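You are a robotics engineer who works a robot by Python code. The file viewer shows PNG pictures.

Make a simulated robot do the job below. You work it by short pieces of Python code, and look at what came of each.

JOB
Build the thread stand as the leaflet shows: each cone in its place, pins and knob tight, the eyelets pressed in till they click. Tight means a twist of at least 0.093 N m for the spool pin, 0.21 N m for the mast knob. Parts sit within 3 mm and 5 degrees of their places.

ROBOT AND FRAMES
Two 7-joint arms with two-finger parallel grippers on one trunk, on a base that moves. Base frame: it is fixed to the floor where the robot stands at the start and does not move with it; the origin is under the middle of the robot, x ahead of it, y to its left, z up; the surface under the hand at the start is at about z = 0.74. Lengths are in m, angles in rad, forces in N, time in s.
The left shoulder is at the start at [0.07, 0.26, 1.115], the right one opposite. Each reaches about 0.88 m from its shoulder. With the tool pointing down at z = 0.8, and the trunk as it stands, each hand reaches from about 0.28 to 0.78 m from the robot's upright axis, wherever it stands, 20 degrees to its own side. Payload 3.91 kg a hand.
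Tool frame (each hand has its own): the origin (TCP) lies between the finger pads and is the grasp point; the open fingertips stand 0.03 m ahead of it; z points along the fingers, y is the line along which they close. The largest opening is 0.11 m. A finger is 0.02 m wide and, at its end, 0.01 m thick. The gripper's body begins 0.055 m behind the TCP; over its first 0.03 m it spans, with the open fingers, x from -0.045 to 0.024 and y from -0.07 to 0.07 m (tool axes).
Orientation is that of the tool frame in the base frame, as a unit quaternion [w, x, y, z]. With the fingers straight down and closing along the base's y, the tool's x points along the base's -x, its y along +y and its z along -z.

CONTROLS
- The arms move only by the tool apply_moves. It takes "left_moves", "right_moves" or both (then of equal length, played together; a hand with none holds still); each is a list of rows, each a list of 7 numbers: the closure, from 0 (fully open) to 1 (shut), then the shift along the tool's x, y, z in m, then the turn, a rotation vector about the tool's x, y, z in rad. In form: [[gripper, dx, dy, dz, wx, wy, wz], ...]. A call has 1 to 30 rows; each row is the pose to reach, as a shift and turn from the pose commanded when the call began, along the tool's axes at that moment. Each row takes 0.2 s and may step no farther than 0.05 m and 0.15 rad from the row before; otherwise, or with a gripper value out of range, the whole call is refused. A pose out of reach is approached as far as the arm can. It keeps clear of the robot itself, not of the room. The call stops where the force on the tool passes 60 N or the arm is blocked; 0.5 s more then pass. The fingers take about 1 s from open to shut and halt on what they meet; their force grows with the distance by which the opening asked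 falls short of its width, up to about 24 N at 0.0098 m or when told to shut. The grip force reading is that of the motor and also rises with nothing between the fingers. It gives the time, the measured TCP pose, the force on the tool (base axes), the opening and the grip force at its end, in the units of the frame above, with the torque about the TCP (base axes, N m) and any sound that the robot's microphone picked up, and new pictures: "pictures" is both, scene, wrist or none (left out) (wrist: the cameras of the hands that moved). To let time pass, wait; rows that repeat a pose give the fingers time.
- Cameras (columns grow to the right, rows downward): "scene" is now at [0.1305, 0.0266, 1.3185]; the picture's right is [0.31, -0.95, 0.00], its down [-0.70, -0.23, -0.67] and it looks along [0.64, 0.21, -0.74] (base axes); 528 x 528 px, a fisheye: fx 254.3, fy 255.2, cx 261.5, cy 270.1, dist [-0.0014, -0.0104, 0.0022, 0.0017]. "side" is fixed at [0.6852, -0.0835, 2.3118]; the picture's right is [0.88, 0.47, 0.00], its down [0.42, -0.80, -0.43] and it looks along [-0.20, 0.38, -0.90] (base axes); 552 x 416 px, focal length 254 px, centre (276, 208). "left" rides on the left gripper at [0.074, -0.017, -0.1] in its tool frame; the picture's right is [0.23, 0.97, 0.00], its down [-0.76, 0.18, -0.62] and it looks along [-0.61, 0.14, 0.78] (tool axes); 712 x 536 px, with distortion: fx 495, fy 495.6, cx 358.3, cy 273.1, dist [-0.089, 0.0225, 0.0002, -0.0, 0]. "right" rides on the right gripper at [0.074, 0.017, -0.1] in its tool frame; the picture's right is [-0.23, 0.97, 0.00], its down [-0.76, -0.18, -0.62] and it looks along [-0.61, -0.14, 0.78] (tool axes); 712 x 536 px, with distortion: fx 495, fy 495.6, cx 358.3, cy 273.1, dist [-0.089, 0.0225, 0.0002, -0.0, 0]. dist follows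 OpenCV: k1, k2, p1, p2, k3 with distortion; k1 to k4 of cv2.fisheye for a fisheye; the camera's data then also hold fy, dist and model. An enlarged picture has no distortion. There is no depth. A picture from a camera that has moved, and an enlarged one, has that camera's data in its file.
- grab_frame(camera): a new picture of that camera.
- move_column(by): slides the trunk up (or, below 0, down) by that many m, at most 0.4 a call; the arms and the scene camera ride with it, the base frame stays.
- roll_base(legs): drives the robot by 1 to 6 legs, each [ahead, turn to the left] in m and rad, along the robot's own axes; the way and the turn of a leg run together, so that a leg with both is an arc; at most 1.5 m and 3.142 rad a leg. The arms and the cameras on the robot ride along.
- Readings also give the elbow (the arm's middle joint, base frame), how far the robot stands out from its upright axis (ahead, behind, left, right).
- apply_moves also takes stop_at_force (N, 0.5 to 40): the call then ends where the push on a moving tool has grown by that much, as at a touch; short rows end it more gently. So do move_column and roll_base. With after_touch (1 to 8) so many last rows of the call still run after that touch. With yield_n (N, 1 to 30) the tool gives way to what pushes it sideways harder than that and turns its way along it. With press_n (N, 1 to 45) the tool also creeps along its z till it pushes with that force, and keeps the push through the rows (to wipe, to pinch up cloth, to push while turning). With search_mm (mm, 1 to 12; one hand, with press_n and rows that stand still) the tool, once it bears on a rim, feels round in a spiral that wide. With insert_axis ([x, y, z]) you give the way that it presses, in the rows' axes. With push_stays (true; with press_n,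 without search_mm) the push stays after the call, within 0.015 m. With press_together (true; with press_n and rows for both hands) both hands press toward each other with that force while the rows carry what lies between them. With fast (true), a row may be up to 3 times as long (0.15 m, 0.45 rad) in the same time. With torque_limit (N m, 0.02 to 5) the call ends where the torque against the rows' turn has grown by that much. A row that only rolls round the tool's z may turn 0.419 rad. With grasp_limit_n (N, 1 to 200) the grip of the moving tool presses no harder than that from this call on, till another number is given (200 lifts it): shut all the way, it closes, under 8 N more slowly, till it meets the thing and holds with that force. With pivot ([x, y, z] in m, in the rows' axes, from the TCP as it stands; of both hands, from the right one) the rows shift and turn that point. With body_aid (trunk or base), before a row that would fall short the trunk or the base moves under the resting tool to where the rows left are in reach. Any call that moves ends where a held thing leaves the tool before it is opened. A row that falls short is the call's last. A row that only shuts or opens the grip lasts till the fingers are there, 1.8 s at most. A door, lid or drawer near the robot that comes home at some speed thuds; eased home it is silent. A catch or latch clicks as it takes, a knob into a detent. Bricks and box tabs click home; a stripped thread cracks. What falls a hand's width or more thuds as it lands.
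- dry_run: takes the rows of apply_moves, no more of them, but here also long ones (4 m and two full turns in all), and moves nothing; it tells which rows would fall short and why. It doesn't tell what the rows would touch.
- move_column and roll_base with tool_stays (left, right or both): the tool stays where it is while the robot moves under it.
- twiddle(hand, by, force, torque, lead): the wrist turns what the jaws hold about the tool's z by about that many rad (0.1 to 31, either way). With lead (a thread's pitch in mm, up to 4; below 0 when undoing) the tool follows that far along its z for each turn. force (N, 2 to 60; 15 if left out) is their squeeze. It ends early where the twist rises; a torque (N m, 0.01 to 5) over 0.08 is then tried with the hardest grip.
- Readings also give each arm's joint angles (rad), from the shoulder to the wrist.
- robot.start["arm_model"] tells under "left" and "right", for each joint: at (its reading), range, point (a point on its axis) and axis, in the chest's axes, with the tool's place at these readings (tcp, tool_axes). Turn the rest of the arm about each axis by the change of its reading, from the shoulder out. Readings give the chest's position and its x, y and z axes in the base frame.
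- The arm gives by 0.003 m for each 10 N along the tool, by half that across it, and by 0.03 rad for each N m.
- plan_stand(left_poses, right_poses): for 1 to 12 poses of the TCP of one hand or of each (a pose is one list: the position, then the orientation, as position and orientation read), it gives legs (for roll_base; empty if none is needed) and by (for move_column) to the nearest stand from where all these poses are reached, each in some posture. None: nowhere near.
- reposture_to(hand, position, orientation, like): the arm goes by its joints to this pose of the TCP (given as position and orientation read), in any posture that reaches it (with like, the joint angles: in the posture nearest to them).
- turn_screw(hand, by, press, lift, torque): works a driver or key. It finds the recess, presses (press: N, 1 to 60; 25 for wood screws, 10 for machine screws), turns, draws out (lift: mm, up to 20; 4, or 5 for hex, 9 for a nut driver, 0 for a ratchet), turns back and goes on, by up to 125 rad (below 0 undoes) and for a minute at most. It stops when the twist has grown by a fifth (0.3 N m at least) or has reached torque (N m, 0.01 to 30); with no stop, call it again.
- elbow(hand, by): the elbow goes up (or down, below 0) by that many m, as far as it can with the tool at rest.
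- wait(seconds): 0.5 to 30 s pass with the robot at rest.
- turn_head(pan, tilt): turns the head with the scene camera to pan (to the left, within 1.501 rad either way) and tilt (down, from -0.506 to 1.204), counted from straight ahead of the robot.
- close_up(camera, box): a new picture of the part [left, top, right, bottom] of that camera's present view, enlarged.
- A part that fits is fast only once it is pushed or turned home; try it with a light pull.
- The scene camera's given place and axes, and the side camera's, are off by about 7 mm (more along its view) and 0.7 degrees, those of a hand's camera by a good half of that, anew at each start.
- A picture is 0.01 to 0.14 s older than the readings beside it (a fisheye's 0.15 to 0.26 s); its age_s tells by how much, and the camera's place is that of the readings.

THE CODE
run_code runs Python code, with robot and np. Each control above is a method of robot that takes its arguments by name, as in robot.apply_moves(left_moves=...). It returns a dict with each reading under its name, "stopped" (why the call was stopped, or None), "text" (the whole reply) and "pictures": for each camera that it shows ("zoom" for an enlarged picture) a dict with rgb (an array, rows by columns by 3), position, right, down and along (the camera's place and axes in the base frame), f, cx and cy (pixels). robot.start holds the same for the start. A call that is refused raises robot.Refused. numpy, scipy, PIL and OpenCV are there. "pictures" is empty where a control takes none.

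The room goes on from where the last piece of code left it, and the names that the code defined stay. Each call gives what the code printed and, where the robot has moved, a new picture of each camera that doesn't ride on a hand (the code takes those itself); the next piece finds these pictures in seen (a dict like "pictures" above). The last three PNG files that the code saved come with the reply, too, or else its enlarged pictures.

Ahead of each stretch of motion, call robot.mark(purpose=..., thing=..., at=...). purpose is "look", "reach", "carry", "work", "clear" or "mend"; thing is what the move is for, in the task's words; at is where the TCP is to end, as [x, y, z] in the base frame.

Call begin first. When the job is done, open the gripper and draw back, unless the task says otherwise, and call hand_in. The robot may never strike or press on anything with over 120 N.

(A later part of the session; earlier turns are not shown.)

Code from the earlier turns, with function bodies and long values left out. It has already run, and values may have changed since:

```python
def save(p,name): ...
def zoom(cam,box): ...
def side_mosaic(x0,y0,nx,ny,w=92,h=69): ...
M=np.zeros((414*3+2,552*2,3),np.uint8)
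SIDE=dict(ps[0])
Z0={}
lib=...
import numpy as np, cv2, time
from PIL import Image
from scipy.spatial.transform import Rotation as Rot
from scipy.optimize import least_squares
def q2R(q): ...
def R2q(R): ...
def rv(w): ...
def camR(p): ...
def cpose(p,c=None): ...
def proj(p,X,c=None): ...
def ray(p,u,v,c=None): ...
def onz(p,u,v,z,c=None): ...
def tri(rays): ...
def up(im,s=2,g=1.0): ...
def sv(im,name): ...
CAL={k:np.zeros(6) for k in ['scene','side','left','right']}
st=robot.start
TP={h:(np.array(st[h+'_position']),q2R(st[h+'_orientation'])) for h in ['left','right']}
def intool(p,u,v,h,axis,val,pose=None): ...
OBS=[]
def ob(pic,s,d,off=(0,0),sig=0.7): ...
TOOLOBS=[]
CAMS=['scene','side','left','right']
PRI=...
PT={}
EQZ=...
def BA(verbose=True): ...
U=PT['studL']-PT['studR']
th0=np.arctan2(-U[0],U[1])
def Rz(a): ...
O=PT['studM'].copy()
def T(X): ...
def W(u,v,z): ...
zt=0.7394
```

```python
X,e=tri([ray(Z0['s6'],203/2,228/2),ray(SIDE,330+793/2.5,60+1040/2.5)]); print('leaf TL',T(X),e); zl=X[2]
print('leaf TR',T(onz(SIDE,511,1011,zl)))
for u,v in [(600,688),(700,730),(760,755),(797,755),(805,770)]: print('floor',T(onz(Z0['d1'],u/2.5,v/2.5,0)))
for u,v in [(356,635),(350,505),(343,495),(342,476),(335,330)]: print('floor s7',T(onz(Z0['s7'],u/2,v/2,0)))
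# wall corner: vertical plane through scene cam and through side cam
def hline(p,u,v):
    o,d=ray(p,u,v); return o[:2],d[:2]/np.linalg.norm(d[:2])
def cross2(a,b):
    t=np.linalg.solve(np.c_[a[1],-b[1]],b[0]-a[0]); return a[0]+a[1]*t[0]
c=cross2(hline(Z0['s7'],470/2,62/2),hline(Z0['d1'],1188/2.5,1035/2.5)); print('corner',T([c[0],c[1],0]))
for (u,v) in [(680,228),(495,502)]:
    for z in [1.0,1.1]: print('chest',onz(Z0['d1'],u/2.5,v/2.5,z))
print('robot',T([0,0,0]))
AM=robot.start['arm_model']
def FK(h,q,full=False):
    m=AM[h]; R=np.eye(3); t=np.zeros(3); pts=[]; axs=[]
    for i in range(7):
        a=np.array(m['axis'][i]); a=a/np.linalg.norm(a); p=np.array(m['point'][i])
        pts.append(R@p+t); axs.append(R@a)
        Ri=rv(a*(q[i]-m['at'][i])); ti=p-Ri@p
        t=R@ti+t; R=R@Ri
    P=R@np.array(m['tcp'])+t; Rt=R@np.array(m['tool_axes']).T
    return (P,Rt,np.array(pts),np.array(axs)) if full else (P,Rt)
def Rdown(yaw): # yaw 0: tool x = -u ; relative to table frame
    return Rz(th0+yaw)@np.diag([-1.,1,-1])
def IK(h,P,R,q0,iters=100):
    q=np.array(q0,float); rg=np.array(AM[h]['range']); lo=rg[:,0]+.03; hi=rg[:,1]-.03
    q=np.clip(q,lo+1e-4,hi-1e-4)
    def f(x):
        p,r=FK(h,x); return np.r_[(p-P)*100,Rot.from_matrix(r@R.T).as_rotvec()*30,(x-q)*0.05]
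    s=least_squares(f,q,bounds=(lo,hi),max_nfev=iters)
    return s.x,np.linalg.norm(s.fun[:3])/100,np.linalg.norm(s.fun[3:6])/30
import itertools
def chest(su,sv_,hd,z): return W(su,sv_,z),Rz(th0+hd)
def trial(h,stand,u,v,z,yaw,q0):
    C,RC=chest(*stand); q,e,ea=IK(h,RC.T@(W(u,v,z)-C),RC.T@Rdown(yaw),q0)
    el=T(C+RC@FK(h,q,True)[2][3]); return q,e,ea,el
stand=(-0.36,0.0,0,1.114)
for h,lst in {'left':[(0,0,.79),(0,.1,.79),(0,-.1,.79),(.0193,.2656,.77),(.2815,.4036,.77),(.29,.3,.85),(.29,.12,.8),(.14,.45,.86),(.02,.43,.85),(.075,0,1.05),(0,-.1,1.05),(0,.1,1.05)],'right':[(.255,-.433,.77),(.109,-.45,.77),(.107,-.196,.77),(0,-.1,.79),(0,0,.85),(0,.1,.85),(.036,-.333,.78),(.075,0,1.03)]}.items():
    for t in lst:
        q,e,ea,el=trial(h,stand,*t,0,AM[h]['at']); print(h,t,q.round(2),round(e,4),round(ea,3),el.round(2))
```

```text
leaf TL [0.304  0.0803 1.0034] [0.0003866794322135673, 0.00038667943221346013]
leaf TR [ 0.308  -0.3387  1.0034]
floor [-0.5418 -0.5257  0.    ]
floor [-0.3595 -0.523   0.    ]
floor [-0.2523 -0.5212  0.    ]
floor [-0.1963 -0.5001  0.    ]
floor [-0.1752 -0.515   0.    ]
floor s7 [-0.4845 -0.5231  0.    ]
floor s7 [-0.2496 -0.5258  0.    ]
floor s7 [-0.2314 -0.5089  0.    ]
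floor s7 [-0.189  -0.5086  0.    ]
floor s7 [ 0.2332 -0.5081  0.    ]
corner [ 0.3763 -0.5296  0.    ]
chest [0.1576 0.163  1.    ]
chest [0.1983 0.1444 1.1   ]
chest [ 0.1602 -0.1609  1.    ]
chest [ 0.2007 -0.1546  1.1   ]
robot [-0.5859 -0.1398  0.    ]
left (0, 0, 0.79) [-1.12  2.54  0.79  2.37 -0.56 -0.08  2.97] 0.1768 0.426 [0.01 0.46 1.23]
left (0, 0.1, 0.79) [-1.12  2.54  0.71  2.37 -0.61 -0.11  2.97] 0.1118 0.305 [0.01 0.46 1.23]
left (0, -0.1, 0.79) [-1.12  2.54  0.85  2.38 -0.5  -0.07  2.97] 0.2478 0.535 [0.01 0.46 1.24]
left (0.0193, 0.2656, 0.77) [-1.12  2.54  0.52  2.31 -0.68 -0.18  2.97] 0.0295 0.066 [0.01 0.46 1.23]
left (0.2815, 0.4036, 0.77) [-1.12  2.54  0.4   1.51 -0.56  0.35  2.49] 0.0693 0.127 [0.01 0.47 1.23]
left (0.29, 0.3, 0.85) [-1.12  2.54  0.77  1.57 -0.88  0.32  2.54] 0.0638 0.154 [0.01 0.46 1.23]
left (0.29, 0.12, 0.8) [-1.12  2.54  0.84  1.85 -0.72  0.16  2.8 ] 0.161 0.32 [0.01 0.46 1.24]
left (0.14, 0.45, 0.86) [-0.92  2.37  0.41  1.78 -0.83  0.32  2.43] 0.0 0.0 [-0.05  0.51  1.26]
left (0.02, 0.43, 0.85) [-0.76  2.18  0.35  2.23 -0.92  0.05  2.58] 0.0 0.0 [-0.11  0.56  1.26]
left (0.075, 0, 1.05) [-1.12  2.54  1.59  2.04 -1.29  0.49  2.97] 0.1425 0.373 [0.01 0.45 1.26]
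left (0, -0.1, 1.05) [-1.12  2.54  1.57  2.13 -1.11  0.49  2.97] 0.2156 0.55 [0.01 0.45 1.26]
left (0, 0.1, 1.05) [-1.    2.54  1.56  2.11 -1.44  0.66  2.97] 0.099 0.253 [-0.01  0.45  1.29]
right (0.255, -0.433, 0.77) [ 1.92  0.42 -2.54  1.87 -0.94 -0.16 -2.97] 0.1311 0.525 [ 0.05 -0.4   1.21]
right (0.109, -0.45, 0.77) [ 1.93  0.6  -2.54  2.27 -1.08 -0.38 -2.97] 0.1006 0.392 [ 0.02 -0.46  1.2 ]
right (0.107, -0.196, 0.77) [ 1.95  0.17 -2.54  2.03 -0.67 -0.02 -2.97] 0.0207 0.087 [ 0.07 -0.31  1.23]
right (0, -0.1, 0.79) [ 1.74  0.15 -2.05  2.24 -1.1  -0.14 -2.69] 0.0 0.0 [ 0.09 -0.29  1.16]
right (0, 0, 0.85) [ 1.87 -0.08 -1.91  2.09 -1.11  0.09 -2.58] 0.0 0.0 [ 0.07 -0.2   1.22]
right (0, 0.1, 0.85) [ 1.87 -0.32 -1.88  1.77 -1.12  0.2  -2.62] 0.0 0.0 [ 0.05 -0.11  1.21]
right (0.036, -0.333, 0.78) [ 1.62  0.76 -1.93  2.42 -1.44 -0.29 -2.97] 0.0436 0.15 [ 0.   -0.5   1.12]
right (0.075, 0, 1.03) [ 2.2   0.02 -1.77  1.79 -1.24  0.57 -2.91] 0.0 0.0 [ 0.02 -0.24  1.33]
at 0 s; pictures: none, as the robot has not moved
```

```python
def FKv(h,Q):
    m=AM[h]; N=len(Q); R=np.tile(np.eye(3),(N,1,1)); t=np.zeros((N,3)); pts=np.zeros((N,7,3)); axs=np.zeros((N,7,3))
    for i in range(7):
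        a=np.array(m['axis'][i]); a=a/np.linalg.norm(a); p=np.array(m['point'][i])
        pts[:,i]=R@p+t; axs[:,i]=R@a
        K=np.array([[0,-a[2],a[1]],[a[2],0,-a[0]],[-a[1],a[0],0]]); d=(Q[:,i]-m['at'][i])[:,None,None]
        Ri=np.eye(3)+np.sin(d)*K+(1-np.cos(d))*(K@K); ti=p-Ri@p
        t=np.einsum('nij,nj->ni',R,ti)+t; R=R@Ri
    A=np.array(m['tool_axes']).T; u_,s_,v_=np.linalg.svd(A); A=u_@v_
    return R@np.array(m['tcp'])+t,R@A,pts,axs
def IKall(h,P,R,N=150,Q=None,it=40,seed=0,marg=0.02):
    rg=np.array(AM[h]['range']); lo=rg[:,0]+marg; hi=rg[:,1]-marg
    if Q is None: Q=np.random.default_rng(seed).uniform(lo,hi,(N,7))
    Q=np.array(Q,float); N=len(Q)
    for k in range(it):
        p,r,pts,axs=FKv(h,Q)
        e=np.c_[P-p,0.3*Rot.from_matrix(R@r.transpose(0,2,1)).as_rotvec()]
        J=np.concatenate([np.cross(axs,p[:,None]-pts),0.3*axs],2).transpose(0,2,1)
        for rep in range(2):
            dq=np.einsum('nji,nj->ni',J,np.linalg.solve(J@J.transpose(0,2,1)+1e-4*np.eye(6),e[...,None])[...,0])
            blk=((Q<=lo+1e-6)&(dq<0))|((Q>=hi-1e-6)&(dq>0))
            J=J*(~blk)[:,None,:]
        dq/=np.maximum(1,np.abs(dq).max(1)/0.5)[:,None]
        Q=np.clip(Q+dq,lo,hi)
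    p,r,pts,axs=FKv(h,Q)
    e=np.linalg.norm(np.c_[P-p,0.3*Rot.from_matrix(R@r.transpose(0,2,1)).as_rotvec()],axis=1)
    ok=e<3e-4
    return Q[ok],pts[ok,3],np.minimum(Q-rg[:,0],rg[:,1]-Q)[ok].min(1) if ok.any() else np.zeros(0)
def survey(h,stand,t,yaws,show=True):
    C,RC=chest(*stand); out=[]
    for y in yaws:
        Q,E,m=IKall(h,RC.T@(W(*t)-C),RC.T@Rdown(np.radians(y)))
        if len(Q)==0: print('  ',y,'-'); continue
        i=m.argmax(); El=np.array([T(C+RC@e) for e in E])
        print('  ',y,len(Q),Q[i].round(2),'m',m[i].round(2),'el',El[i].round(2),'v',El[:,1].min().round(2),El[:,1].max().round(2),'z',El[:,2].min().round(2),El[:,2].max().round(2))
t0=time.time()
stand=(-0.38,0.0,0,1.114)
for h,lst in {'left':[(0,0,.79),(.2815,.4036,.77),(.075,0,1.05)],'right':[(.255,-.433,.77),(.109,-.45,.77),(0,-.1,.79)]}.items():
    for t in lst:
        print(h,t); survey(h,stand,t,[-135,-90,-45,0,45,90,135,180])
print(time.time()-t0)
```

```text
left (0, 0, 0.79)
   -135 20 [ 1.74 -0.09 -2.01  1.96 -1.09 -0.01  1.23] m 0.31 el [0.06 0.2  1.16] v 0.1 0.22 z 1.09 1.27
   -90 19 [ 1.75 -0.09 -2.02  1.96 -1.07 -0.    2.01] m 0.31 el [0.06 0.2  1.17] v 0.1 0.22 z 1.09 1.27
   -45 15 [ 1.69 -0.07 -1.94  1.96 -1.18 -0.03  2.78] m 0.22 el [0.06 0.21 1.15] v 0.1 0.22 z 1.1 1.27
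   0 16 [ 1.73 -0.08 -1.99  1.96 -1.11 -0.01 -2.7 ] m 0.3 el [0.06 0.2  1.16] v 0.1 0.22 z 1.09 1.27
   45 15 [ 1.71 -0.07 -1.97  1.96 -1.14 -0.02 -1.93] m 0.32 el [0.06 0.2  1.15] v 0.11 0.22 z 1.09 1.26
   90 21 [ 1.73 -0.08 -1.99  1.96 -1.11 -0.01 -1.13] m 0.32 el [0.06 0.2  1.16] v 0.1 0.22 z 1.09 1.27
   135 21 [ 1.71 -0.08 -1.97  1.96 -1.14 -0.02 -0.35] m 0.33 el [0.06 0.2  1.16] v 0.1 0.22 z 1.09 1.27
   180 19 [ 1.7  -0.07 -1.96  1.96 -1.15 -0.02  0.43] m 0.31 el [0.06 0.2  1.15] v 0.1 0.22 z 1.09 1.27
left (0.2815, 0.4036, 0.77)
   -135 87 [1.59 0.06 2.18 0.72 1.15 0.46 1.48] m 0.32 el [0.07 0.31 1.1 ] v 0.31 0.39 z 0.89 1.14
   -90 67 [1.6  0.06 2.21 0.74 1.12 0.48 2.24] m 0.35 el [0.07 0.31 1.1 ] v 0.31 0.39 z 0.89 1.14
   -45 73 [ 1.59  0.42 -2.19  0.72 -1.14  0.46  1.19] m 0.32 el [0.05 0.39 1.1 ] v 0.3 0.39 z 0.89 1.14
   0 56 [ 1.61  0.42 -2.25  0.76 -1.1   0.49  2.02] m 0.31 el [0.05 0.39 1.11] v 0.31 0.39 z 0.89 1.14
   45 74 [ 1.58  0.06  2.17  0.72  1.15  0.45 -1.66] m 0.31 el [0.07 0.31 1.1 ] v 0.3 0.39 z 0.89 1.14
   90 82 [ 1.61  0.42 -2.27  0.77 -1.09  0.5  -2.68] m 0.3 el [0.05 0.39 1.11] v 0.3 0.39 z 0.89 1.14
   135 95 [ 1.59  0.42 -2.21  0.73 -1.13  0.47 -1.94] m 0.33 el [0.05 0.39 1.1 ] v 0.31 0.39 z 0.89 1.14
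   180 91 [1.6  0.06 2.21 0.74 1.12 0.48 0.66] m 0.35 el [0.07 0.31 1.1 ] v 0.31 0.39 z 0.89 1.14
left (0.075, 0, 1.05)
   -135 19 [ 2.32 -0.01 -1.93  1.72 -1.08  0.69  0.98] m 0.38 el [-0.03  0.23  1.36] v 0.16 0.24 z 1.31 1.43
   -90 20 [ 2.36 -0.02 -1.99  1.73 -1.    0.71  1.79] m 0.38 el [-0.04  0.22  1.37] v 0.15 0.24 z 1.31 1.43
   -45 14 [ 2.34 -0.01 -1.97  1.73 -1.03  0.7   2.56] m 0.39 el [-0.03  0.23  1.37] v 0.15 0.24 z 1.31 1.43
   0 13 [ 2.56 -0.13 -2.32  1.78 -0.49  0.8  -2.74] m 0.24 el [-0.09  0.19  1.41] v 0.16 0.23 z 1.35 1.43
   45 13 [ 2.38 -0.03 -2.02  1.74 -0.96  0.72 -2.12] m 0.38 el [-0.04  0.22  1.38] v 0.16 0.24 z 1.31 1.43
   90 17 [ 2.36 -0.02 -2.    1.73 -0.99  0.71 -1.35] m 0.38 el [-0.04  0.22  1.37] v 0.15 0.24 z 1.31 1.43
   135 24 [ 2.38 -0.02 -2.02  1.73 -0.96  0.72 -0.56] m 0.38 el [-0.04  0.22  1.38] v 0.15 0.24 z 1.31 1.43
   180 22 [ 2.37 -0.02 -2.    1.73 -0.98  0.72  0.22] m 0.38 el [-0.04  0.22  1.38] v 0.16 0.24 z 1.31 1.43
right (0.255, -0.433, 0.77)
   -135 88 [ 1.63  0.04  2.17  0.93  1.1   0.39 -0.27] m 0.37 el [ 0.07 -0.3   1.12] v -0.44 -0.3 z 0.87 1.16
   -90 68 [ 1.63  0.55 -2.19  0.93 -1.11  0.38 -2.69] m 0.31 el [ 0.03 -0.44  1.12] v -0.44 -0.3 z 0.87 1.16
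   -45 68 [ 1.61  0.04  2.13  0.92  1.13  0.37 -1.81] m 0.34 el [ 0.07 -0.3   1.11] v -0.44 -0.3 z 0.87 1.16
   0 52 [ 1.63  0.04  2.18  0.94  1.09  0.4  -2.63] m 0.37 el [ 0.07 -0.3   1.12] v -0.44 -0.3 z 0.87 1.15
   45 62 [ 1.62  0.55 -2.16  0.92 -1.13  0.36  1.22] m 0.33 el [ 0.03 -0.44  1.11] v -0.44 -0.3 z 0.87 1.16
   90 65 [ 1.63  0.55 -2.19  0.93 -1.11  0.38  0.45] m 0.35 el [ 0.03 -0.44  1.12] v -0.44 -0.3 z 0.87 1.16
   135 66 [ 1.62  0.55 -2.17  0.92 -1.12  0.37 -0.35] m 0.34 el [ 0.03 -0.44  1.11] v -0.44 -0.3 z 0.87 1.16
   180 92 [ 1.63  0.55 -2.2   0.93 -1.1   0.39 -1.12] m 0.36 el [ 0.03 -0.44  1.12] v -0.44 -0.3 z 0.87 1.16
right (0.109, -0.45, 0.77)
   -135 74 [ 1.74  0.97 -2.15  1.7  -1.12  0.04 -1.65] m 0.35 el [-0.07 -0.56  1.14] v -0.57 -0.22 z 1.07 1.24
   -90 57 [ 1.73  0.97 -2.13  1.69 -1.13  0.04 -2.43] m 0.33 el [-0.08 -0.56  1.13] v -0.57 -0.22 z 1.07 1.24
   -45 44 [ 1.74 -0.08  2.15  1.71  0.99  0.09 -2.39] m 0.32 el [ 0.07 -0.25  1.16] v -0.57 -0.22 z 1.07 1.24
   0 56 [ 1.7   0.98 -2.09  1.69 -1.16  0.03  2.27] m 0.31 el [-0.08 -0.56  1.13] v -0.57 -0.3 z 1.07 1.24
   45 62 [ 1.77  0.96 -2.2   1.7  -1.09  0.05  1.51] m 0.37 el [-0.07 -0.56  1.14] v -0.57 -0.22 z 1.07 1.24
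   90 76 [ 1.76  0.96 -2.19  1.7  -1.1   0.05  0.72] m 0.37 el [-0.07 -0.56  1.14] v -0.57 -0.22 z 1.07 1.24
   135 77 [ 1.8   0.94 -2.25  1.71 -1.06  0.07 -0.05] m 0.31 el [-0.07 -0.55  1.15] v -0.57 -0.22 z 1.07 1.24
   180 80 [ 1.76  0.96 -2.18  1.7  -1.1   0.05 -0.85] m 0.36 el [-0.07 -0.56  1.14] v -0.57 -0.22 z 1.07 1.24
right (0, -0.1, 0.79)
   -135 22 [ 1.77  0.16 -2.09  2.18 -1.06 -0.1  -0.41] m 0.33 el [ 0.06 -0.29  1.17] v -0.32 -0.2 z 1.09 1.27
   -90 17 [ 1.75  0.16 -2.07  2.18 -1.09 -0.1  -1.2 ] m 0.33 el [ 0.06 -0.3   1.17] v -0.32 -0.2 z 1.09 1.27
   -45 12 [ 1.92  0.05 -2.31  2.19 -0.79 -0.08 -1.96] m 0.26 el [ 0.05 -0.26  1.22] v -0.32 -0.2 z 1.09 1.27
   0 16 [ 1.89  0.07 -2.27  2.19 -0.84 -0.09 -2.75] m 0.25 el [ 0.06 -0.26  1.21] v -0.32 -0.2 z 1.09 1.27
   45 17 [ 1.76  0.16 -2.08  2.18 -1.07 -0.1   2.73] m 0.27 el [ 0.06 -0.29  1.17] v -0.32 -0.2 z 1.09 1.26
   90 19 [ 1.76  0.16 -2.07  2.18 -1.08 -0.1   1.94] m 0.33 el [ 0.06 -0.29  1.17] v -0.32 -0.2 z 1.09 1.27
   135 21 [ 1.74  0.17 -2.04  2.18 -1.11 -0.11  1.16] m 0.34 el [ 0.06 -0.3   1.16] v -0.32 -0.2 z 1.1 1.27
   180 22 [ 1.74  0.17 -2.04  2.18 -1.11 -0.11  0.37] m 0.34 el [ 0.06 -0.3   1.16] v -0.32 -0.2 z 1.09 1.27
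2.3192028999328613
at 0 s; pictures: none, as the robot has not moved
```

```python
def fam(h,stand,t,yaw=0,R=None,N=200):
    C,RC=chest(*stand); rg0=AM[h]['range'][6]; AM[h]['range'][6]=[-7,7]
    Q,E,m=IKall(h,RC.T@(W(*t)-C),RC.T@(Rdown(np.radians(yaw)) if R is None else R),N=N); AM[h]['range'][6]=rg0
    s=''
    if len(Q)==0: return '-'
    El=np.array([T(C+RC@e) for e in E]); j7=(Q[:,6]+np.pi)%(2*np.pi)-np.pi
    for nm,k in [('out',(Q[:,2]<-1.2)&(Q[:,1]<1.6)),('down',(abs(Q[:,2])<=1.2)&(Q[:,1]<1.6)),('in',(Q[:,2]>1.2)&(Q[:,1]<1.6))]:
        if k.any():
            i=np.where(k)[0][m[k].argmax()]
            s+=f' | {nm} v[{El[k,1].min():.2f},{El[k,1].max():.2f}] best v{El[i,1]:.2f} z{El[i,2]:.2f} m{m[i]:.2f} j7 {j7[i]:.1f}'
    return s
TR=[(.255,-.433,.77),(.109,-.45,.77),(.105,-.342,.77),(0,.1,.80),(0,.1,.88)]
TL=[(.2815,.4036,.77),(0,-.1,.88),(0,-.1,1.05),(0,0,.79)]
for stand in [(-.37,0,0,1.114),(-.37,.08,0,1.114),(-.37,.08,-.2,1.114),(-.37,0,-.25,1.114),(-.37,0.0,0,1.3),(-.37,0.05,0,1.22)]:
    print(stand)
    for t in TR: print('  R',t,fam('right',stand,t))
    for t in TL: print('  L',t,fam('left',stand,t))
r=robot.dry_run(right_moves=[[0,0,-0.2,0.1,0,0,0]]); print(r)
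```

```text
(-0.37, 0, 0, 1.114)
  R (0.255, -0.433, 0.77)  | out v[-0.45,-0.43] best v-0.45 z1.12 m0.36 j7 2.1 | down v[-0.35,-0.34] best v-0.35 z0.86 m0.02 j7 -0.3 | in v[-0.32,-0.29] best v-0.29 z1.12 m0.39 j7 -2.7
  R (0.109, -0.45, 0.77)  | out v[-0.57,-0.54] best v-0.56 z1.14 m0.35 j7 2.3 | in v[-0.32,-0.22] best v-0.24 z1.13 m0.27 j7 3.1
  R (0.105, -0.342, 0.77)  | out v[-0.53,-0.47] best v-0.51 z1.14 m0.36 j7 2.6 | in v[-0.21,-0.15] best v-0.18 z1.20 m0.13 j7 -3.1
  R (0, 0.1, 0.8)  | out v[-0.12,-0.09] best v-0.12 z1.12 m0.11 j7 -2.8
  R (0, 0.1, 0.88)  | out v[-0.13,-0.09] best v-0.13 z1.20 m0.12 j7 -2.7
  L (0.2815, 0.4036, 0.77)  | out v[0.40,0.41] best v0.41 z1.11 m0.34 j7 2.1 | down v[0.33,0.36] best v0.33 z0.88 m0.07 j7 -0.2 | in v[0.29,0.30] best v0.29 z1.11 m0.33 j7 -2.5
  L (0, -0.1, 0.88)  | out v[0.09,0.13] best v0.13 z1.20 m0.13 j7 -2.7
  L (0, -0.1, 1.05)  | out v[0.10,0.15] best v0.15 z1.35 m0.18 j7 -2.7
  L (0, 0, 0.79)  | out v[0.10,0.22] best v0.20 z1.15 m0.32 j7 -2.7
(-0.37, 0.08, 0, 1.114)
  R (0.255, -0.433, 0.77)  | out v[-0.38,-0.34] best v-0.37 z1.10 m0.32 j7 1.8 | down v[-0.37,-0.30] best v-0.30 z0.95 m0.17 j7 -1.5 | in v[-0.37,-0.30] best v-0.30 z1.10 m0.31 j7 -2.6
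  R (0.109, -0.45, 0.77)  | out v[-0.51,-0.49] best v-0.50 z1.15 m0.27 j7 2.1 | in v[-0.31,-0.22] best v-0.24 z1.14 m0.35 j7 3.1
  R (0.105, -0.342, 0.77)  | out v[-0.48,-0.45] best v-0.47 z1.15 m0.35 j7 2.4 | in v[-0.21,-0.11] best v-0.18 z1.20 m0.20 j7 3.0
  R (0, 0.1, 0.8)  | out v[-0.12,-0.02] best v-0.10 z1.16 m0.27 j7 -2.7
  R (0, 0.1, 0.88)  | out v[-0.12,-0.02] best v-0.11 z1.24 m0.30 j7 -2.6
  L (0.2815, 0.4036, 0.77)  | out v[0.44,0.46] best v0.46 z1.12 m0.37 j7 2.2 | down v[0.36,0.38] best v0.37 z0.87 m0.03 j7 -0.1 | in v[0.30,0.32] best v0.31 z1.13 m0.25 j7 -2.5
  L (0, -0.1, 0.88) -
  L (0, -0.1, 1.05) -
  L (0, 0, 0.79)  | out v[0.18,0.22] best v0.22 z1.12 m0.15 j7 -2.7
(-0.37, 0.08, -0.2, 1.114)
  R (0.255, -0.433, 0.77)  | down v[-0.35,-0.30] best v-0.30 z0.98 m0.40 j7 -0.9
  R (0.109, -0.45, 0.77)  | out v[-0.49,-0.45] best v-0.48 z1.14 m0.38 j7 2.0 | in v[-0.30,-0.24] best v-0.25 z1.14 m0.30 j7 -3.0
  R (0.105, -0.342, 0.77)  | out v[-0.46,-0.41] best v-0.45 z1.14 m0.40 j7 2.3 | in v[-0.20,-0.15] best v-0.18 z1.19 m0.13 j7 -3.1
  R (0, 0.1, 0.8)  | out v[-0.13,-0.09] best v-0.13 z1.12 m0.12 j7 -2.9
  R (0, 0.1, 0.88)  | out v[-0.13,-0.08] best v-0.13 z1.20 m0.13 j7 -2.8
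  L (0.2815, 0.4036, 0.77)  | out v[0.47,0.51] best v0.50 z1.13 m0.36 j7 2.3 | in v[0.24,0.30] best v0.26 z1.14 m0.36 j7 -2.7
  L (0, -0.1, 0.88)  | out v[0.10,0.12] best v0.12 z1.20 m0.13 j7 -2.6
  L (0, -0.1, 1.05)  | out v[0.13,0.15] best v0.15 z1.33 m0.17 j7 -2.7
  L (0, 0, 0.79)  | out v[0.10,0.20] best v0.18 z1.16 m0.30 j7 -2.5
(-0.37, 0, -0.25, 1.114)
  R (0.255, -0.433, 0.77)  | down v[-0.40,-0.33] best v-0.39 z0.98 m0.40 j7 0.5
  R (0.109, -0.45, 0.77)  | out v[-0.54,-0.50] best v-0.53 z1.14 m0.40 j7 2.2 | in v[-0.30,-0.25] best v-0.29 z1.18 m0.15 j7 -3.1
  R (0.105, -0.342, 0.77)  | out v[-0.50,-0.43] best v-0.48 z1.15 m0.41 j7 2.5
  R (0, 0.1, 0.8) -
  R (0, 0.1, 0.88) -
  L (0.2815, 0.4036, 0.77)  | out v[0.44,0.47] best v0.46 z1.12 m0.33 j7 2.1 | in v[0.22,0.29] best v0.24 z1.14 m0.42 j7 -2.8
  L (0, -0.1, 0.88)  | out v[0.02,0.10] best v0.09 z1.25 m0.33 j7 -2.4
  L (0, -0.1, 1.05)  | out v[0.08,0.14] best v0.14 z1.38 m0.42 j7 -2.4
  L (0, 0, 0.79)  | out v[0.07,0.18] best v0.16 z1.17 m0.28 j7 -2.4
(-0.37, 0.0, 0, 1.3)
  R (0.255, -0.433, 0.77)  | out v[-0.36,-0.32] best v-0.34 z1.13 m0.11 j7 2.1 | down v[-0.39,-0.32] best v-0.34 z1.05 m0.60 j7 -0.3
  R (0.109, -0.45, 0.77)  | out v[-0.53,-0.49] best v-0.53 z1.19 m0.60 j7 2.1 | down v[-0.53,-0.32] best v-0.32 z0.95 m0.29 j7 -0.5 | in v[-0.32,-0.24] best v-0.27 z1.18 m0.36 j7 -2.9
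  R (0.105, -0.342, 0.77)  | out v[-0.49,-0.44] best v-0.48 z1.18 m0.55 j7 2.3 | down v[-0.48,-0.15] best v-0.29 z0.93 m0.25 j7 -0.3 | in v[-0.22,-0.15] best v-0.19 z1.21 m0.14 j7 -2.8
  R (0, 0.1, 0.8)  | out v[-0.13,-0.10] best v-0.13 z1.12 m0.12 j7 3.1 | down v[-0.14,-0.11] best v-0.14 z0.96 m0.15 j7 0.5
  R (0, 0.1, 0.88)  | out v[-0.13,-0.10] best v-0.12 z1.21 m0.10 j7 -2.9
  L (0.2815, 0.4036, 0.77)  | down v[0.33,0.35] best v0.34 z1.09 m0.30 j7 -0.2
  L (0, -0.1, 0.88)  | out v[0.09,0.13] best v0.12 z1.21 m0.10 j7 -2.9
  L (0, -0.1, 1.05)  | out v[0.09,0.13] best v0.13 z1.37 m0.12 j7 -2.7
  L (0, 0, 0.79)  | out v[0.13,0.23] best v0.20 z1.17 m0.31 j7 -3.0 | down v[0.12,0.22] best v0.21 z0.93 m0.18 j7 0.7
(-0.37, 0.05, 0, 1.22)
  R (0.255, -0.433, 0.77)  | out v[-0.37,-0.30] best v-0.35 z1.12 m0.37 j7 1.7 | down v[-0.38,-0.29] best v-0.29 z1.02 m0.54 j7 -1.2 | in v[-0.36,-0.33] best v-0.35 z1.11 m0.28 j7 -2.4
  R (0.109, -0.45, 0.77)  | out v[-0.52,-0.49] best v-0.51 z1.17 m0.51 j7 2.0 | down v[-0.51,-0.27] best v-0.51 z1.09 m0.11 j7 1.8 | in v[-0.31,-0.23] best v-0.26 z1.16 m0.44 j7 -3.1
  R (0.105, -0.342, 0.77)  | out v[-0.49,-0.44] best v-0.47 z1.17 m0.47 j7 2.4 | down v[-0.48,-0.24] best v-0.48 z1.07 m0.03 j7 2.2 | in v[-0.21,-0.12] best v-0.16 z1.18 m0.20 j7 -3.0
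  R (0, 0.1, 0.8)  | out v[-0.12,-0.05] best v-0.11 z1.15 m0.21 j7 -2.9
  R (0, 0.1, 0.88)  | out v[-0.12,-0.05] best v-0.11 z1.22 m0.22 j7 -2.7
  L (0.2815, 0.4036, 0.77)  | out v[0.33,0.40] best v0.40 z1.13 m0.43 j7 2.0 | down v[0.32,0.41] best v0.40 z1.01 m0.45 j7 0.8 | in v[0.33,0.41] best v0.34 z1.13 m0.41 j7 -2.3
  L (0, -0.1, 0.88) -
  L (0, -0.1, 1.05) -
  L (0, 0, 0.79)  | out v[0.15,0.23] best v0.21 z1.14 m0.22 j7 -2.9
{'stopped': None, 'text': 'every row is in reach', 'every row is in reach': '', 'pictures': {}}
at 0 s; pictures: scene, side
```

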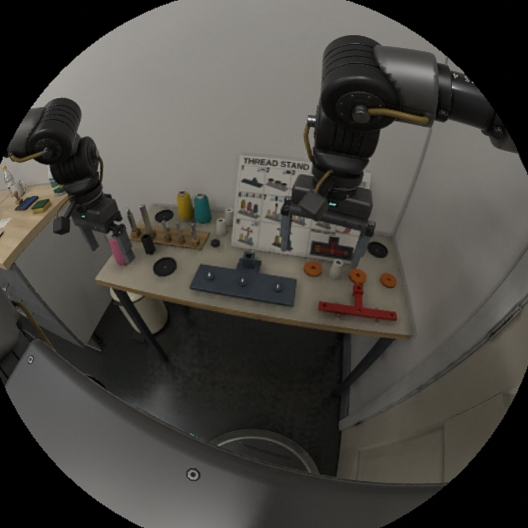

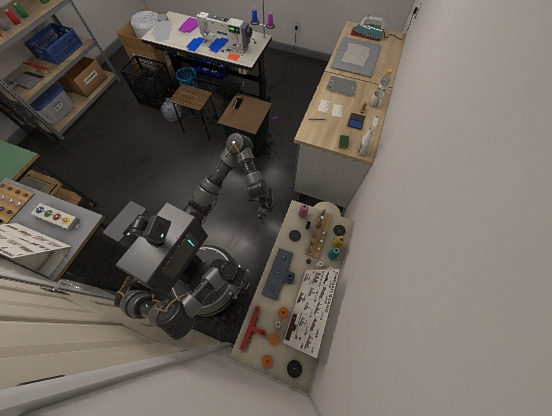

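```python
def fam2(h,stand,t,yaw=0,R=None,N=200,which='down'):
    C,RC=chest(*stand); rg0=AM[h]['range'][6]; AM[h]['range'][6]=[-7,7]
    Q,E,m=IKall(h,RC.T@(W(*t)-C),RC.T@(Rdown(np.radians(yaw)) if R is None else R),N=N); AM[h]['range'][6]=rg0
    k=(abs(Q[:,2])<=1.2)&(Q[:,1]<1.6) if which=='down' else (Q[:,2]<1.2)&(Q[:,1]<1.6)
    if not k.any(): return '-'
    i=np.where(k)[0][m[k].argmax()]; Q[i,6]=(Q[i,6]+np.pi)%(2*np.pi)-np.pi
    return f'{Q[i].round(2)} m{m[i]:.2f} el{T(C+RC@E[i]).round(2)}'
for su in [-.36,-.39]:
  for z in [1.25,1.36]:
    stand=(su,0,0,z); print(stand)
    for t in [(.255,-.433,.77),(.109,-.45,.77),(.036,-.333,.78),(0,-.1,.79),(0,-.1,.82),(0,-.1,.89),(0,0,.89),(0,.1,.89),(0,.1,.80)]: print('  R',t,fam2('right',stand,t))
    for t in [(.2815,.4036,.77),(.29,.3,.85),(.29,.16,.8),(.14,.31,.84),(0.019,.266,.77)]: print('  L',t,fam2('left',stand,t,-90,which='any'))
```

```text
(-0.36, 0, 0, 1.25)
  R (0.255, -0.433, 0.77) [ 0.8   0.12  0.22  0.71  0.94 -1.47 -1.18] m0.52 el[ 0.   -0.31  1.01]
  R (0.109, -0.45, 0.77) [ 0.84  0.93 -1.13  1.42 -1.33 -0.38  1.92] m0.13 el[-0.1  -0.55  1.09]
  R (0.036, -0.333, 0.78) -
  R (0, -0.1, 0.79) -
  R (0, -0.1, 0.82) -
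  R (0, -0.1, 0.89) -
  R (0, 0, 0.89) -
  R (0, 0.1, 0.89) -
  R (0, 0.1, 0.8) [ 0.24 -0.27 -0.88  1.58  0.06 -1.94  0.86] m0.07 el[-0.19 -0.14  0.91]
  L (0.2815, 0.4036, 0.77) [ 0.83  0.28  0.11  0.6  -0.77 -1.42 -1.09] m0.57 el[-0.    0.37  1.03]
  L (0.29, 0.3, 0.85) [ 1.48  0.33 -2.05  0.84 -1.13  0.26  0.6 ] m0.34 el[0.07 0.36 1.2 ]
  L (0.29, 0.16, 0.8) [ 0.93 -0.01 -0.17  0.58 -1.06 -1.43 -0.41] m0.39 el[0.03 0.25 1.05]
  L (0.14, 0.31, 0.84) [ 1.57  0.66 -2.14  1.71 -1.01 -0.07  1.03] m0.43 el[0.03 0.47 1.23]
  L (0.019, 0.266, 0.77) [ 1.33  0.65 -2.11  1.98 -0.99 -0.44  1.25] m0.45 el[0.01 0.47 1.16]
(-0.36, 0, 0, 1.36)
  R (0.255, -0.433, 0.77) -
  R (0.109, -0.45, 0.77) [ 0.27  0.2   0.47  1.18 -0.68 -1.49  0.17] m0.52 el[-0.17 -0.35  1.01]
  R (0.036, -0.333, 0.78) [-0.02  0.    0.19  1.66  0.1  -1.64 -0.29] m0.37 el[-0.27 -0.27  0.98]
  R (0, -0.1, 0.79) [-0.03  0.01 -0.48  1.7  -0.07 -1.67  0.55] m0.34 el[-0.27 -0.25  0.98]
  R (0, -0.1, 0.82) [-0.02  0.01 -0.49  1.79 -0.03 -1.76  0.52] m0.24 el[-0.27 -0.25  0.98]
  R (0, -0.1, 0.89) -
  R (0, 0, 0.89) [ 0.15 -0.08 -0.79  1.8   0.14 -1.96  0.67] m0.05 el[-0.21 -0.21  0.99]
  R (0, 0.1, 0.89) [ 0.23 -0.27 -0.87  1.53  0.03 -1.88  0.88] m0.13 el[-0.19 -0.14  1.01]
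  R (0, 0.1, 0.8) [ 0.22 -0.25 -0.81  1.26 -0.27 -1.6   1.11] m0.15 el[-0.19 -0.14  1.01]
  L (0.2815, 0.4036, 0.77) -
  L (0.29, 0.3, 0.85) [ 0.81  0.15 -0.04  0.58 -0.65 -1.36 -1.01] m0.55 el[0.   0.31 1.13]
  L (0.29, 0.16, 0.8) -
  L (0.14, 0.31, 0.84) [ 1.27  0.6  -2.02  1.43 -0.92 -0.16  0.83] m0.54 el[0.02 0.45 1.25]
  L (0.019, 0.266, 0.77) [ 1.    0.62 -1.94  1.63 -0.87 -0.5   0.92] m0.60 el[-0.02  0.46  1.18]
(-0.39, 0, 0, 1.25)
  R (0.255, -0.433, 0.77) [ 0.83  0.16  0.21  0.63  0.47 -1.46 -0.72] m0.55 el[-0.02 -0.33  1.02]
  R (0.109, -0.45, 0.77) [ 0.33  0.14  0.39  1.48  0.   -1.84 -0.42] m0.16 el[-0.17 -0.33  0.91]
  R (0.036, -0.333, 0.78) [ 0.09  0.01  0.21  1.88 -0.02 -1.98 -0.19] m0.03 el[-0.25 -0.27  0.88]
  R (0, -0.1, 0.79) -
  R (0, -0.1, 0.82) -
  R (0, -0.1, 0.89) -
  R (0, 0, 0.89) -
  R (0, 0.1, 0.89) -
  R (0, 0.1, 0.8) [ 0.29 -0.29 -0.84  1.5   0.09 -1.91  0.79] m0.09 el[-0.2  -0.13  0.92]
  L (0.2815, 0.4036, 0.77) [ 0.9   0.19  0.14  0.48 -0.03 -1.4  -1.78] m0.44 el[-0.01  0.34  1.04]
  L (0.29, 0.3, 0.85) [ 1.01  0.15  0.07  0.54 -1.04 -1.54 -0.7 ] m0.43 el[0.01 0.32 1.08]
  L (0.29, 0.16, 0.8) [ 1.01 -0.04 -0.2   0.39 -0.71 -1.35 -0.74] m0.36 el[0.02 0.24 1.08]
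  L (0.14, 0.31, 0.84) [ 1.57  0.61 -2.14  1.58 -1.   -0.01  0.97] m0.42 el[0.01 0.45 1.23]
  L (0.019, 0.266, 0.77) [ 1.33  0.64 -2.07  1.89 -1.   -0.37  1.19] m0.47 el[-0.01  0.46  1.16]
(-0.39, 0, 0, 1.36)
  R (0.255, -0.433, 0.77) -
  R (0.109, -0.45, 0.77) [ 0.36  0.28  0.35  1.01 -0.78 -1.4   0.34] m0.61 el[-0.17 -0.37  1.03]
  R (0.036, -0.333, 0.78) [ 0.06  0.02  0.17  1.57  0.1  -1.63 -0.27] m0.38 el[-0.27 -0.27  0.98]
  R (0, -0.1, 0.79) [ 0.05 -0.01 -0.52  1.62  0.19 -1.66  0.34] m0.35 el[-0.28 -0.24  0.98]
  R (0, -0.1, 0.82) [ 0.04 -0.03 -0.44  1.71 -0.05 -1.76  0.5 ] m0.25 el[-0.28 -0.24  0.98]
  R (0, -0.1, 0.89) [ 0.09 -0.01 -0.51  1.9   0.08 -1.98  0.43] m0.03 el[-0.26 -0.24  0.99]
  R (0, 0, 0.89) [ 0.17 -0.13 -0.68  1.72  0.02 -1.94  0.67] m0.07 el[-0.23 -0.19  1.  ]
  R (0, 0.1, 0.89) [ 0.35 -0.27 -1.01  1.42  0.57 -1.87  0.48] m0.13 el[-0.18 -0.14  1.03]
  R (0, 0.1, 0.8) [ 0.66 -0.27 -1.09  0.87 -1.27 -1.09  2.29] m0.13 el[-0.09 -0.13  1.09]
  L (0.2815, 0.4036, 0.77) -
  L (0.29, 0.3, 0.85) [ 0.97  0.06  0.03  0.27 -0.01 -1.24 -1.62] m0.23 el[0.01 0.28 1.17]
  L (0.29, 0.16, 0.8) -
  L (0.14, 0.31, 0.84) [ 1.26  0.55 -1.99  1.29 -0.94 -0.1   0.77] m0.52 el[-0.    0.43  1.25]
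  L (0.019, 0.266, 0.77) [ 1.04  0.58 -1.96  1.54 -0.86 -0.42  0.9 ] m0.60 el[-0.04  0.44  1.18]
at 0 s; pictures: none, as the robot has not moved
```

```python
def zoomc(cam,box,shot=None):
    p=zoom(cam,box); p['cam']=cam; p['shot']=shot; return p
def boxedges(lo,hi):
    c=np.array(list(itertools.product(*zip(lo,hi)))); E=[]
    for i in range(8):
        for j in range(i):
            if (c[i]!=c[j]).sum()==1: E.append((c[i],c[j]))
    return E
def circ(c,r,n=48,R=np.eye(3)):
    a=np.linspace(0,2*np.pi,n+1); return np.asarray(c)+np.c_[r*np.cos(a),r*np.sin(a),0*a]@R.T
def drawl(im,p,pts,s,col=(0,255,0),t=1):
    uv=proj(p,np.array(pts))*s-0.5
    cv2.polylines(im,[np.round(uv*16).astype(np.int32)],False,col,t,cv2.LINE_AA,4)
g1=zoomc('scene',[225,40,445,270]); g2=zoomc('scene',[10,110,170,270])
for g,h,nm in [(g1,'right','a.png'),(g2,'left','b.png')]:
    im=up(g['rgb'],2.2,1.6); P,R=TP[h]
    for lo,hi,col in [((-.045,-.07,-.085),(.024,.07,-.055),(0,255,0)),((-.045,-.06,-.12),(.024,.06,-.085),(255,255,0)),((-.01,.055,-.055),(.01,.072,.03),(0,255,255)),((-.01,-.072,-.055),(.01,-.055,.03),(0,255,255))]:
        for a,b in boxedges(lo,hi): drawl(im,g,[P+R@a,P+R@b],2.2,col)
    for z in [-.135,-.19]: drawl(im,g,circ(P+R@[0,0,z],.045,R=R),2.2,(255,0,255))
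    pc=st['pictures'][h]; o=np.array(pc['position']); Rc=camR(pc)
    for a,b in boxedges((-.021,-.021,-.025),(.021,.021,0)): drawl(im,g,[o+Rc@a,o+Rc@b],2.2,(255,0,0))
    sv(im,nm)
```

```text
at 0 s; pictures: a.png, b.png
```

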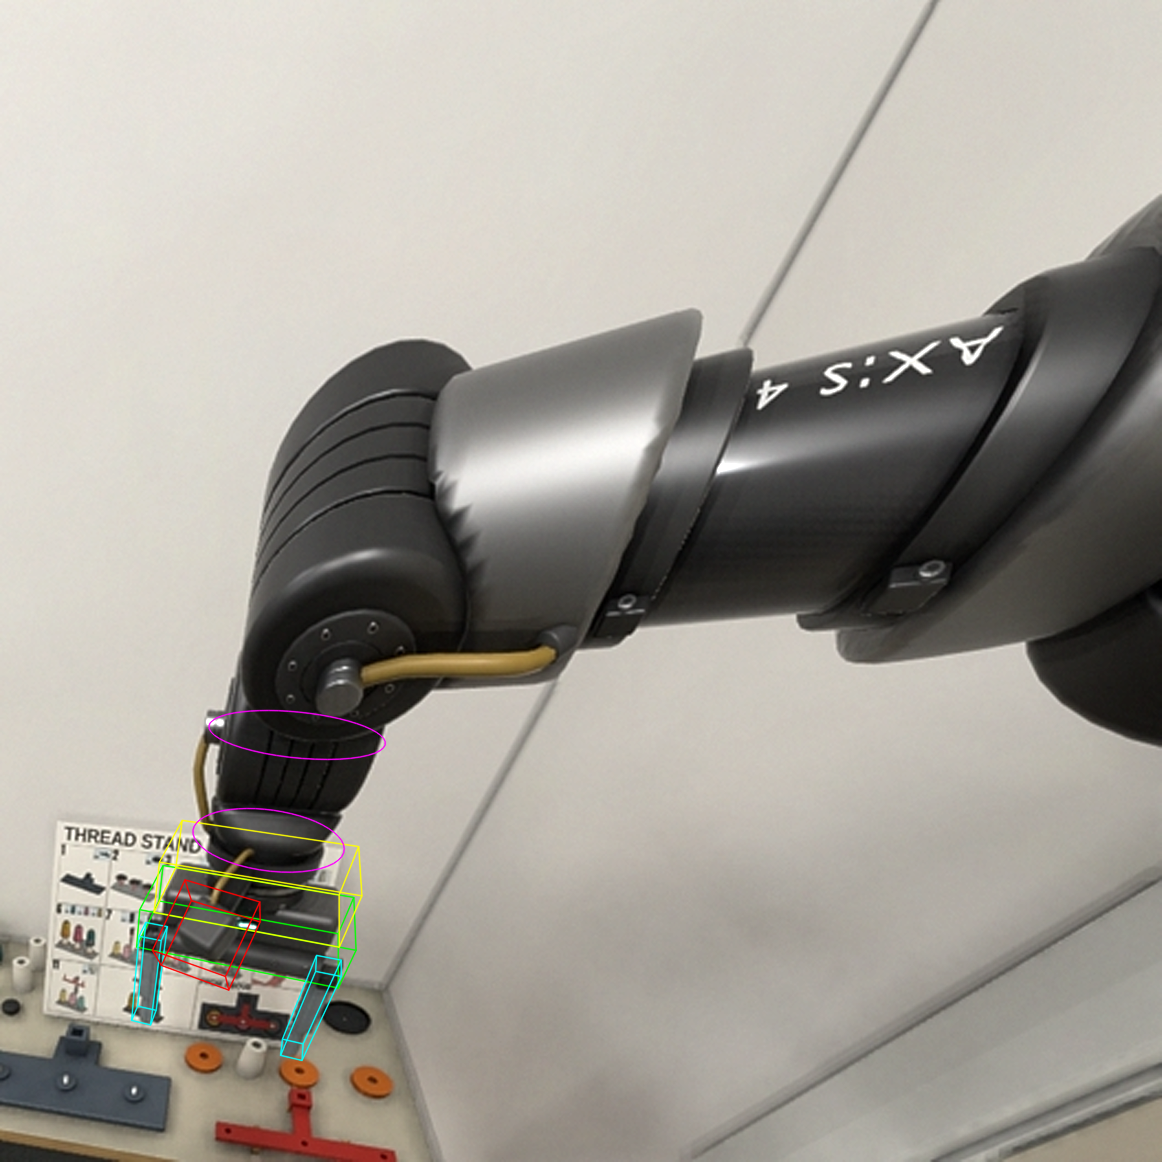

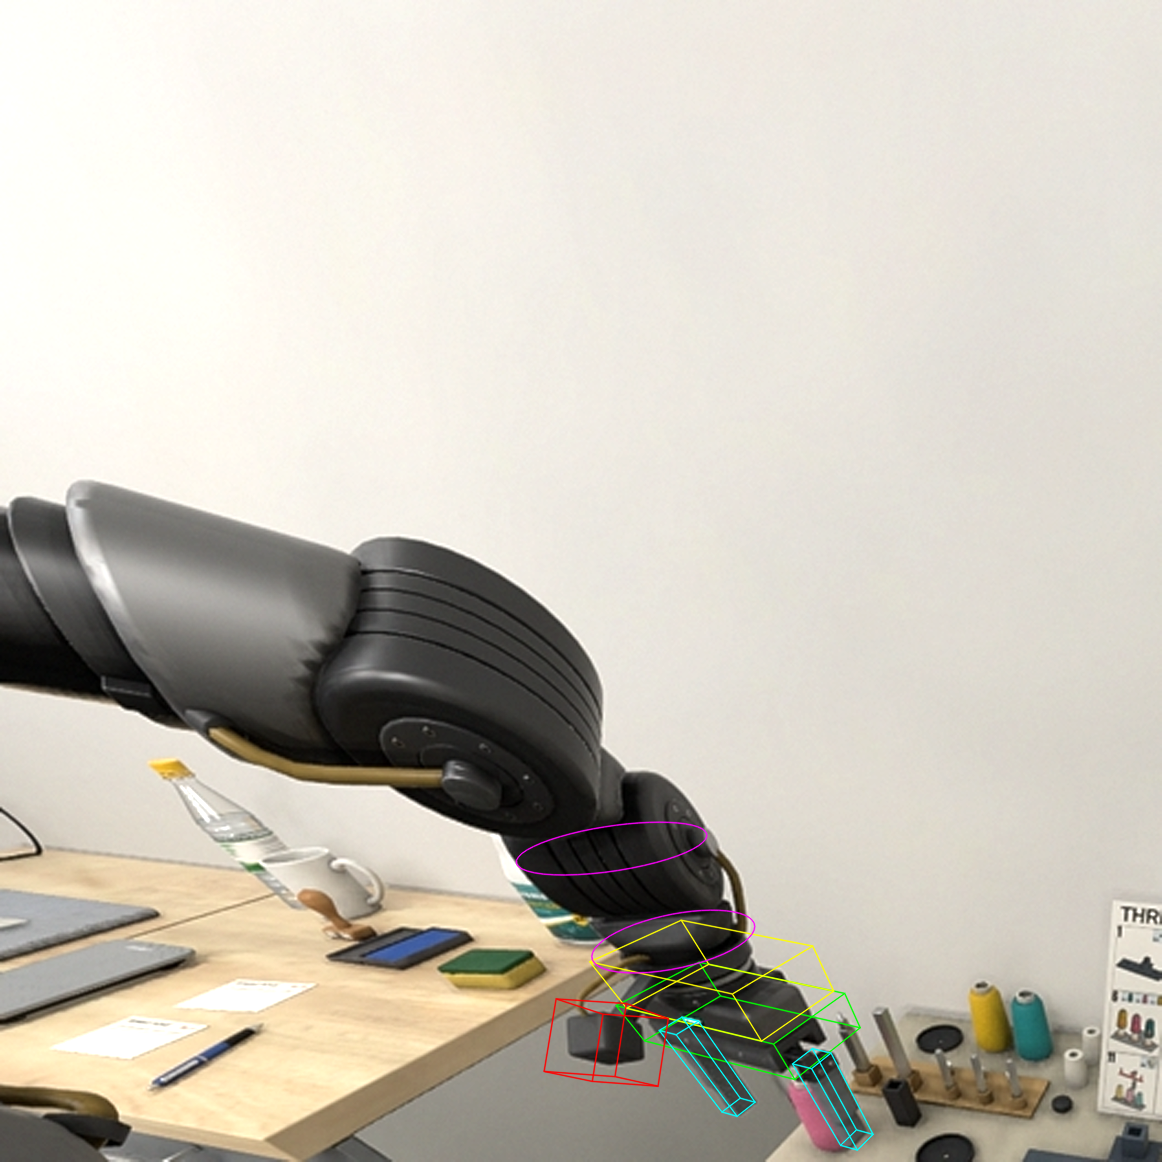

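```python
S={}
def upd(r):
    for k,v in r.items():
        if k not in('pictures','text'): S[k]=v
    return r
upd(robot.start)
def pose(h): return np.array(S[h+'_position']),q2R(S[h+'_orientation'])
def rep(r,h=None):
    print('t',r.get('time'),'stopped:',r.get('stopped'))
    for hh in ([h] if h else ['left','right']):
        P,R=pose(hh); Rt=Rz(th0).T@R
        print(' ',hh,'T',T(P),'yaw %.1f'%np.degrees(np.arctan2(-Rt[1,0],-Rt[0,0])),'zdir',Rt[:,2].round(4),'w',S[hh+'_gripper_width'],'gf',S[hh+'_grip_force'],'F',S[hh+'_wrist_force'],'M',S[hh+'_moment'])
        print('    q',S[hh+'_joint angles'],'el',T(S[hh+'_elbow']).round(3))
    known=('time','stopped','left_','right_','trunk travel','robot x','stands out','chest','head pan','text','pictures')
    for k,v in r.items():
        if not k.startswith(known): print('  *',k,':',v)
tgt=W(-0.37,0.0,0); d=tgt[:2]-np.array([-.001,-.001]); a1=np.arctan2(d[1],d[0]); L=np.linalg.norm(d); print(a1,L,th0-a1)
robot.mark(purpose='reach',thing='first black dish',at=[float(x) for x in W(0.019,0.266,0.77)])
r=upd(robot.move_column(by=0.18)); rep(r)
r=upd(robot.roll_base(legs=[[0,float(a1)],[float(L),0],[0,float(th0-a1)]])); print(r['text']); rep(r)
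print(T(S['chest position']),np.degrees(S['robot x, y, heading'][2]-th0))
```

```text
0.7023422241678191 0.2586487149941661 -0.5749522004085406
t 2.8 stopped: None
  left T [-0.1655  0.2471  1.1861] yaw -7.3 zdir [ 0.  0. -1.] w 0.11 gf 0.0 F [0.2, 0.2, 0.0] M [-0.01, 0.04, -0.02]
    q [-0.274, 2.218, 0.353, 2.251, -1.157, 0.475, 2.56] el [-0.355  0.39   1.514]
  right T [-0.1305 -0.1726  1.2269] yaw -7.3 zdir [-0.0022 -0.0017 -1.    ] w 0.1102 gf 0.1 F [0.6, -0.3, -0.4] M [0.0, -0.01, -0.05]
    q [2.227, -0.058, -1.801, 1.623, -1.258, 0.641, -3.007] el [-0.241 -0.394  1.52 ]
time: 8.5
left_position: [0.518, 0.6373, 1.1867]
left_orientation: [0.0, -0.056, 0.998, 0.001]
left_wrist_force: [0.1, -0.5, -0.3]
left_moment: [-0.02, -0.01, -0.02]
left_gripper_width: 0.11
left_grip_force: 0.1
left_joint angles: [-0.274, 2.218, 0.353, 2.251, -1.155, 0.475, 2.562]
left_elbow: [0.3032, 0.7341, 1.5125]
right_position: [0.6506, 0.2393, 1.2276]
right_orientation: [-0.001, -0.055, 0.998, 0.0]
right_wrist_force: [0.3, 0.5, -0.2]
right_moment: [0.0, 0.05, 0.01]
right_gripper_width: 0.1102
right_grip_force: 0.0
right_joint angles: [2.229, -0.056, -1.803, 1.621, -1.26, 0.642, -3.011]
right_elbow: [0.5923, -0.0014, 1.5191]
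trunk travel left (down, up): [-0.805, 0.135]
robot x, y, heading: [0.2006, 0.1631, 0.107]
stands out: [0.503, 0.284, 0.638, 0.323]
chest position: [0.2007, 0.1648, 1.2954]
chest axes: [[0.9939, 0.1105, -0.0001], [-0.1105, 0.9939, 0.0003], [0.0002, -0.0003, 1.0]]
head pan, tilt: [0.318, 0.834]
t 8.5 stopped: None
  left T [0.0088 0.4265 1.1867] yaw -0.9 zdir [ 0.0001  0.002  -1.    ] w 0.11 gf 0.1 F [0.1, -0.5, -0.3] M [-0.02, -0.01, -0.02]
    q [-0.274, 2.218, 0.353, 2.251, -1.155, 0.475, 2.562] el [-0.192  0.55   1.512]
  right T [0.0898 0.0149 1.2276] yaw -1.0 zdir [-0.002   0.0001 -1.    ] w 0.1102 gf 0.0 F [0.3, 0.5, -0.2] M [0.0, 0.05, 0.01]
    q [2.229, -0.056, -1.803, 1.621, -1.26, 0.642, -3.011] el [ 0.001 -0.216  1.519]
[-0.3659 -0.0018  1.2954] -1.1682623055781323
at 9 s; pictures: scene, side
```

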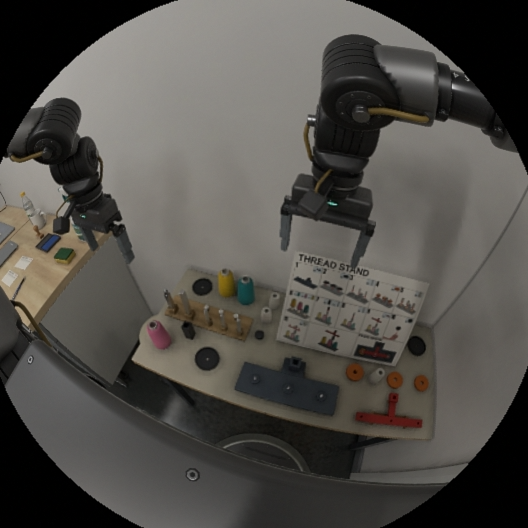

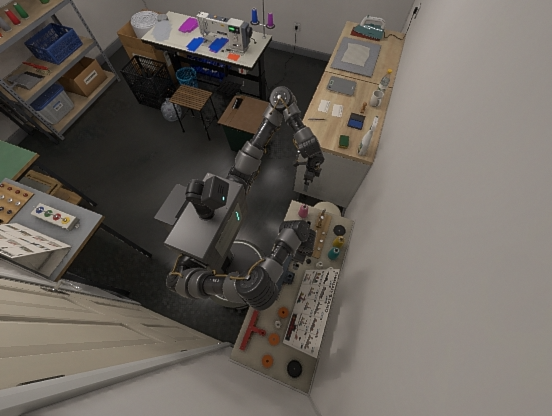

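```python
a=zoomc('scene',[275,248,363,336],'scene1'); b=zoomc('scene',[340,265,432,357],'scene1')
sv(up(a['rgb'],2.4,1.3),'a.png'); sv(up(b['rgb'],2.4,1.3),'b.png')
Z0['t1']=a; Z0['t2']=b
for h in ['left','right']:
    p=robot.grab_frame(camera=h)['pictures'][h]; P,R=pose(h); print(h,R.T@(p['position']-P)); print(R.T@camR(p)); Z0['full'+h]=p
sv(np.hstack([Z0['fullleft']['rgb'],Z0['fullright']['rgb']]),'c.png')
```

```text
left [ 0.073  -0.0159 -0.1013]
[[ 0.2268 -0.7604 -0.6085]
 [ 0.9739  0.178   0.1406]
 [ 0.0014 -0.6245  0.781 ]]
right [ 0.0719  0.0173 -0.1014]
[[-0.2258 -0.7617 -0.6073]
 [ 0.9742 -0.1767 -0.1406]
 [-0.0002 -0.6233  0.782 ]]
at 9 s; pictures: a.png, b.png, c.png
```

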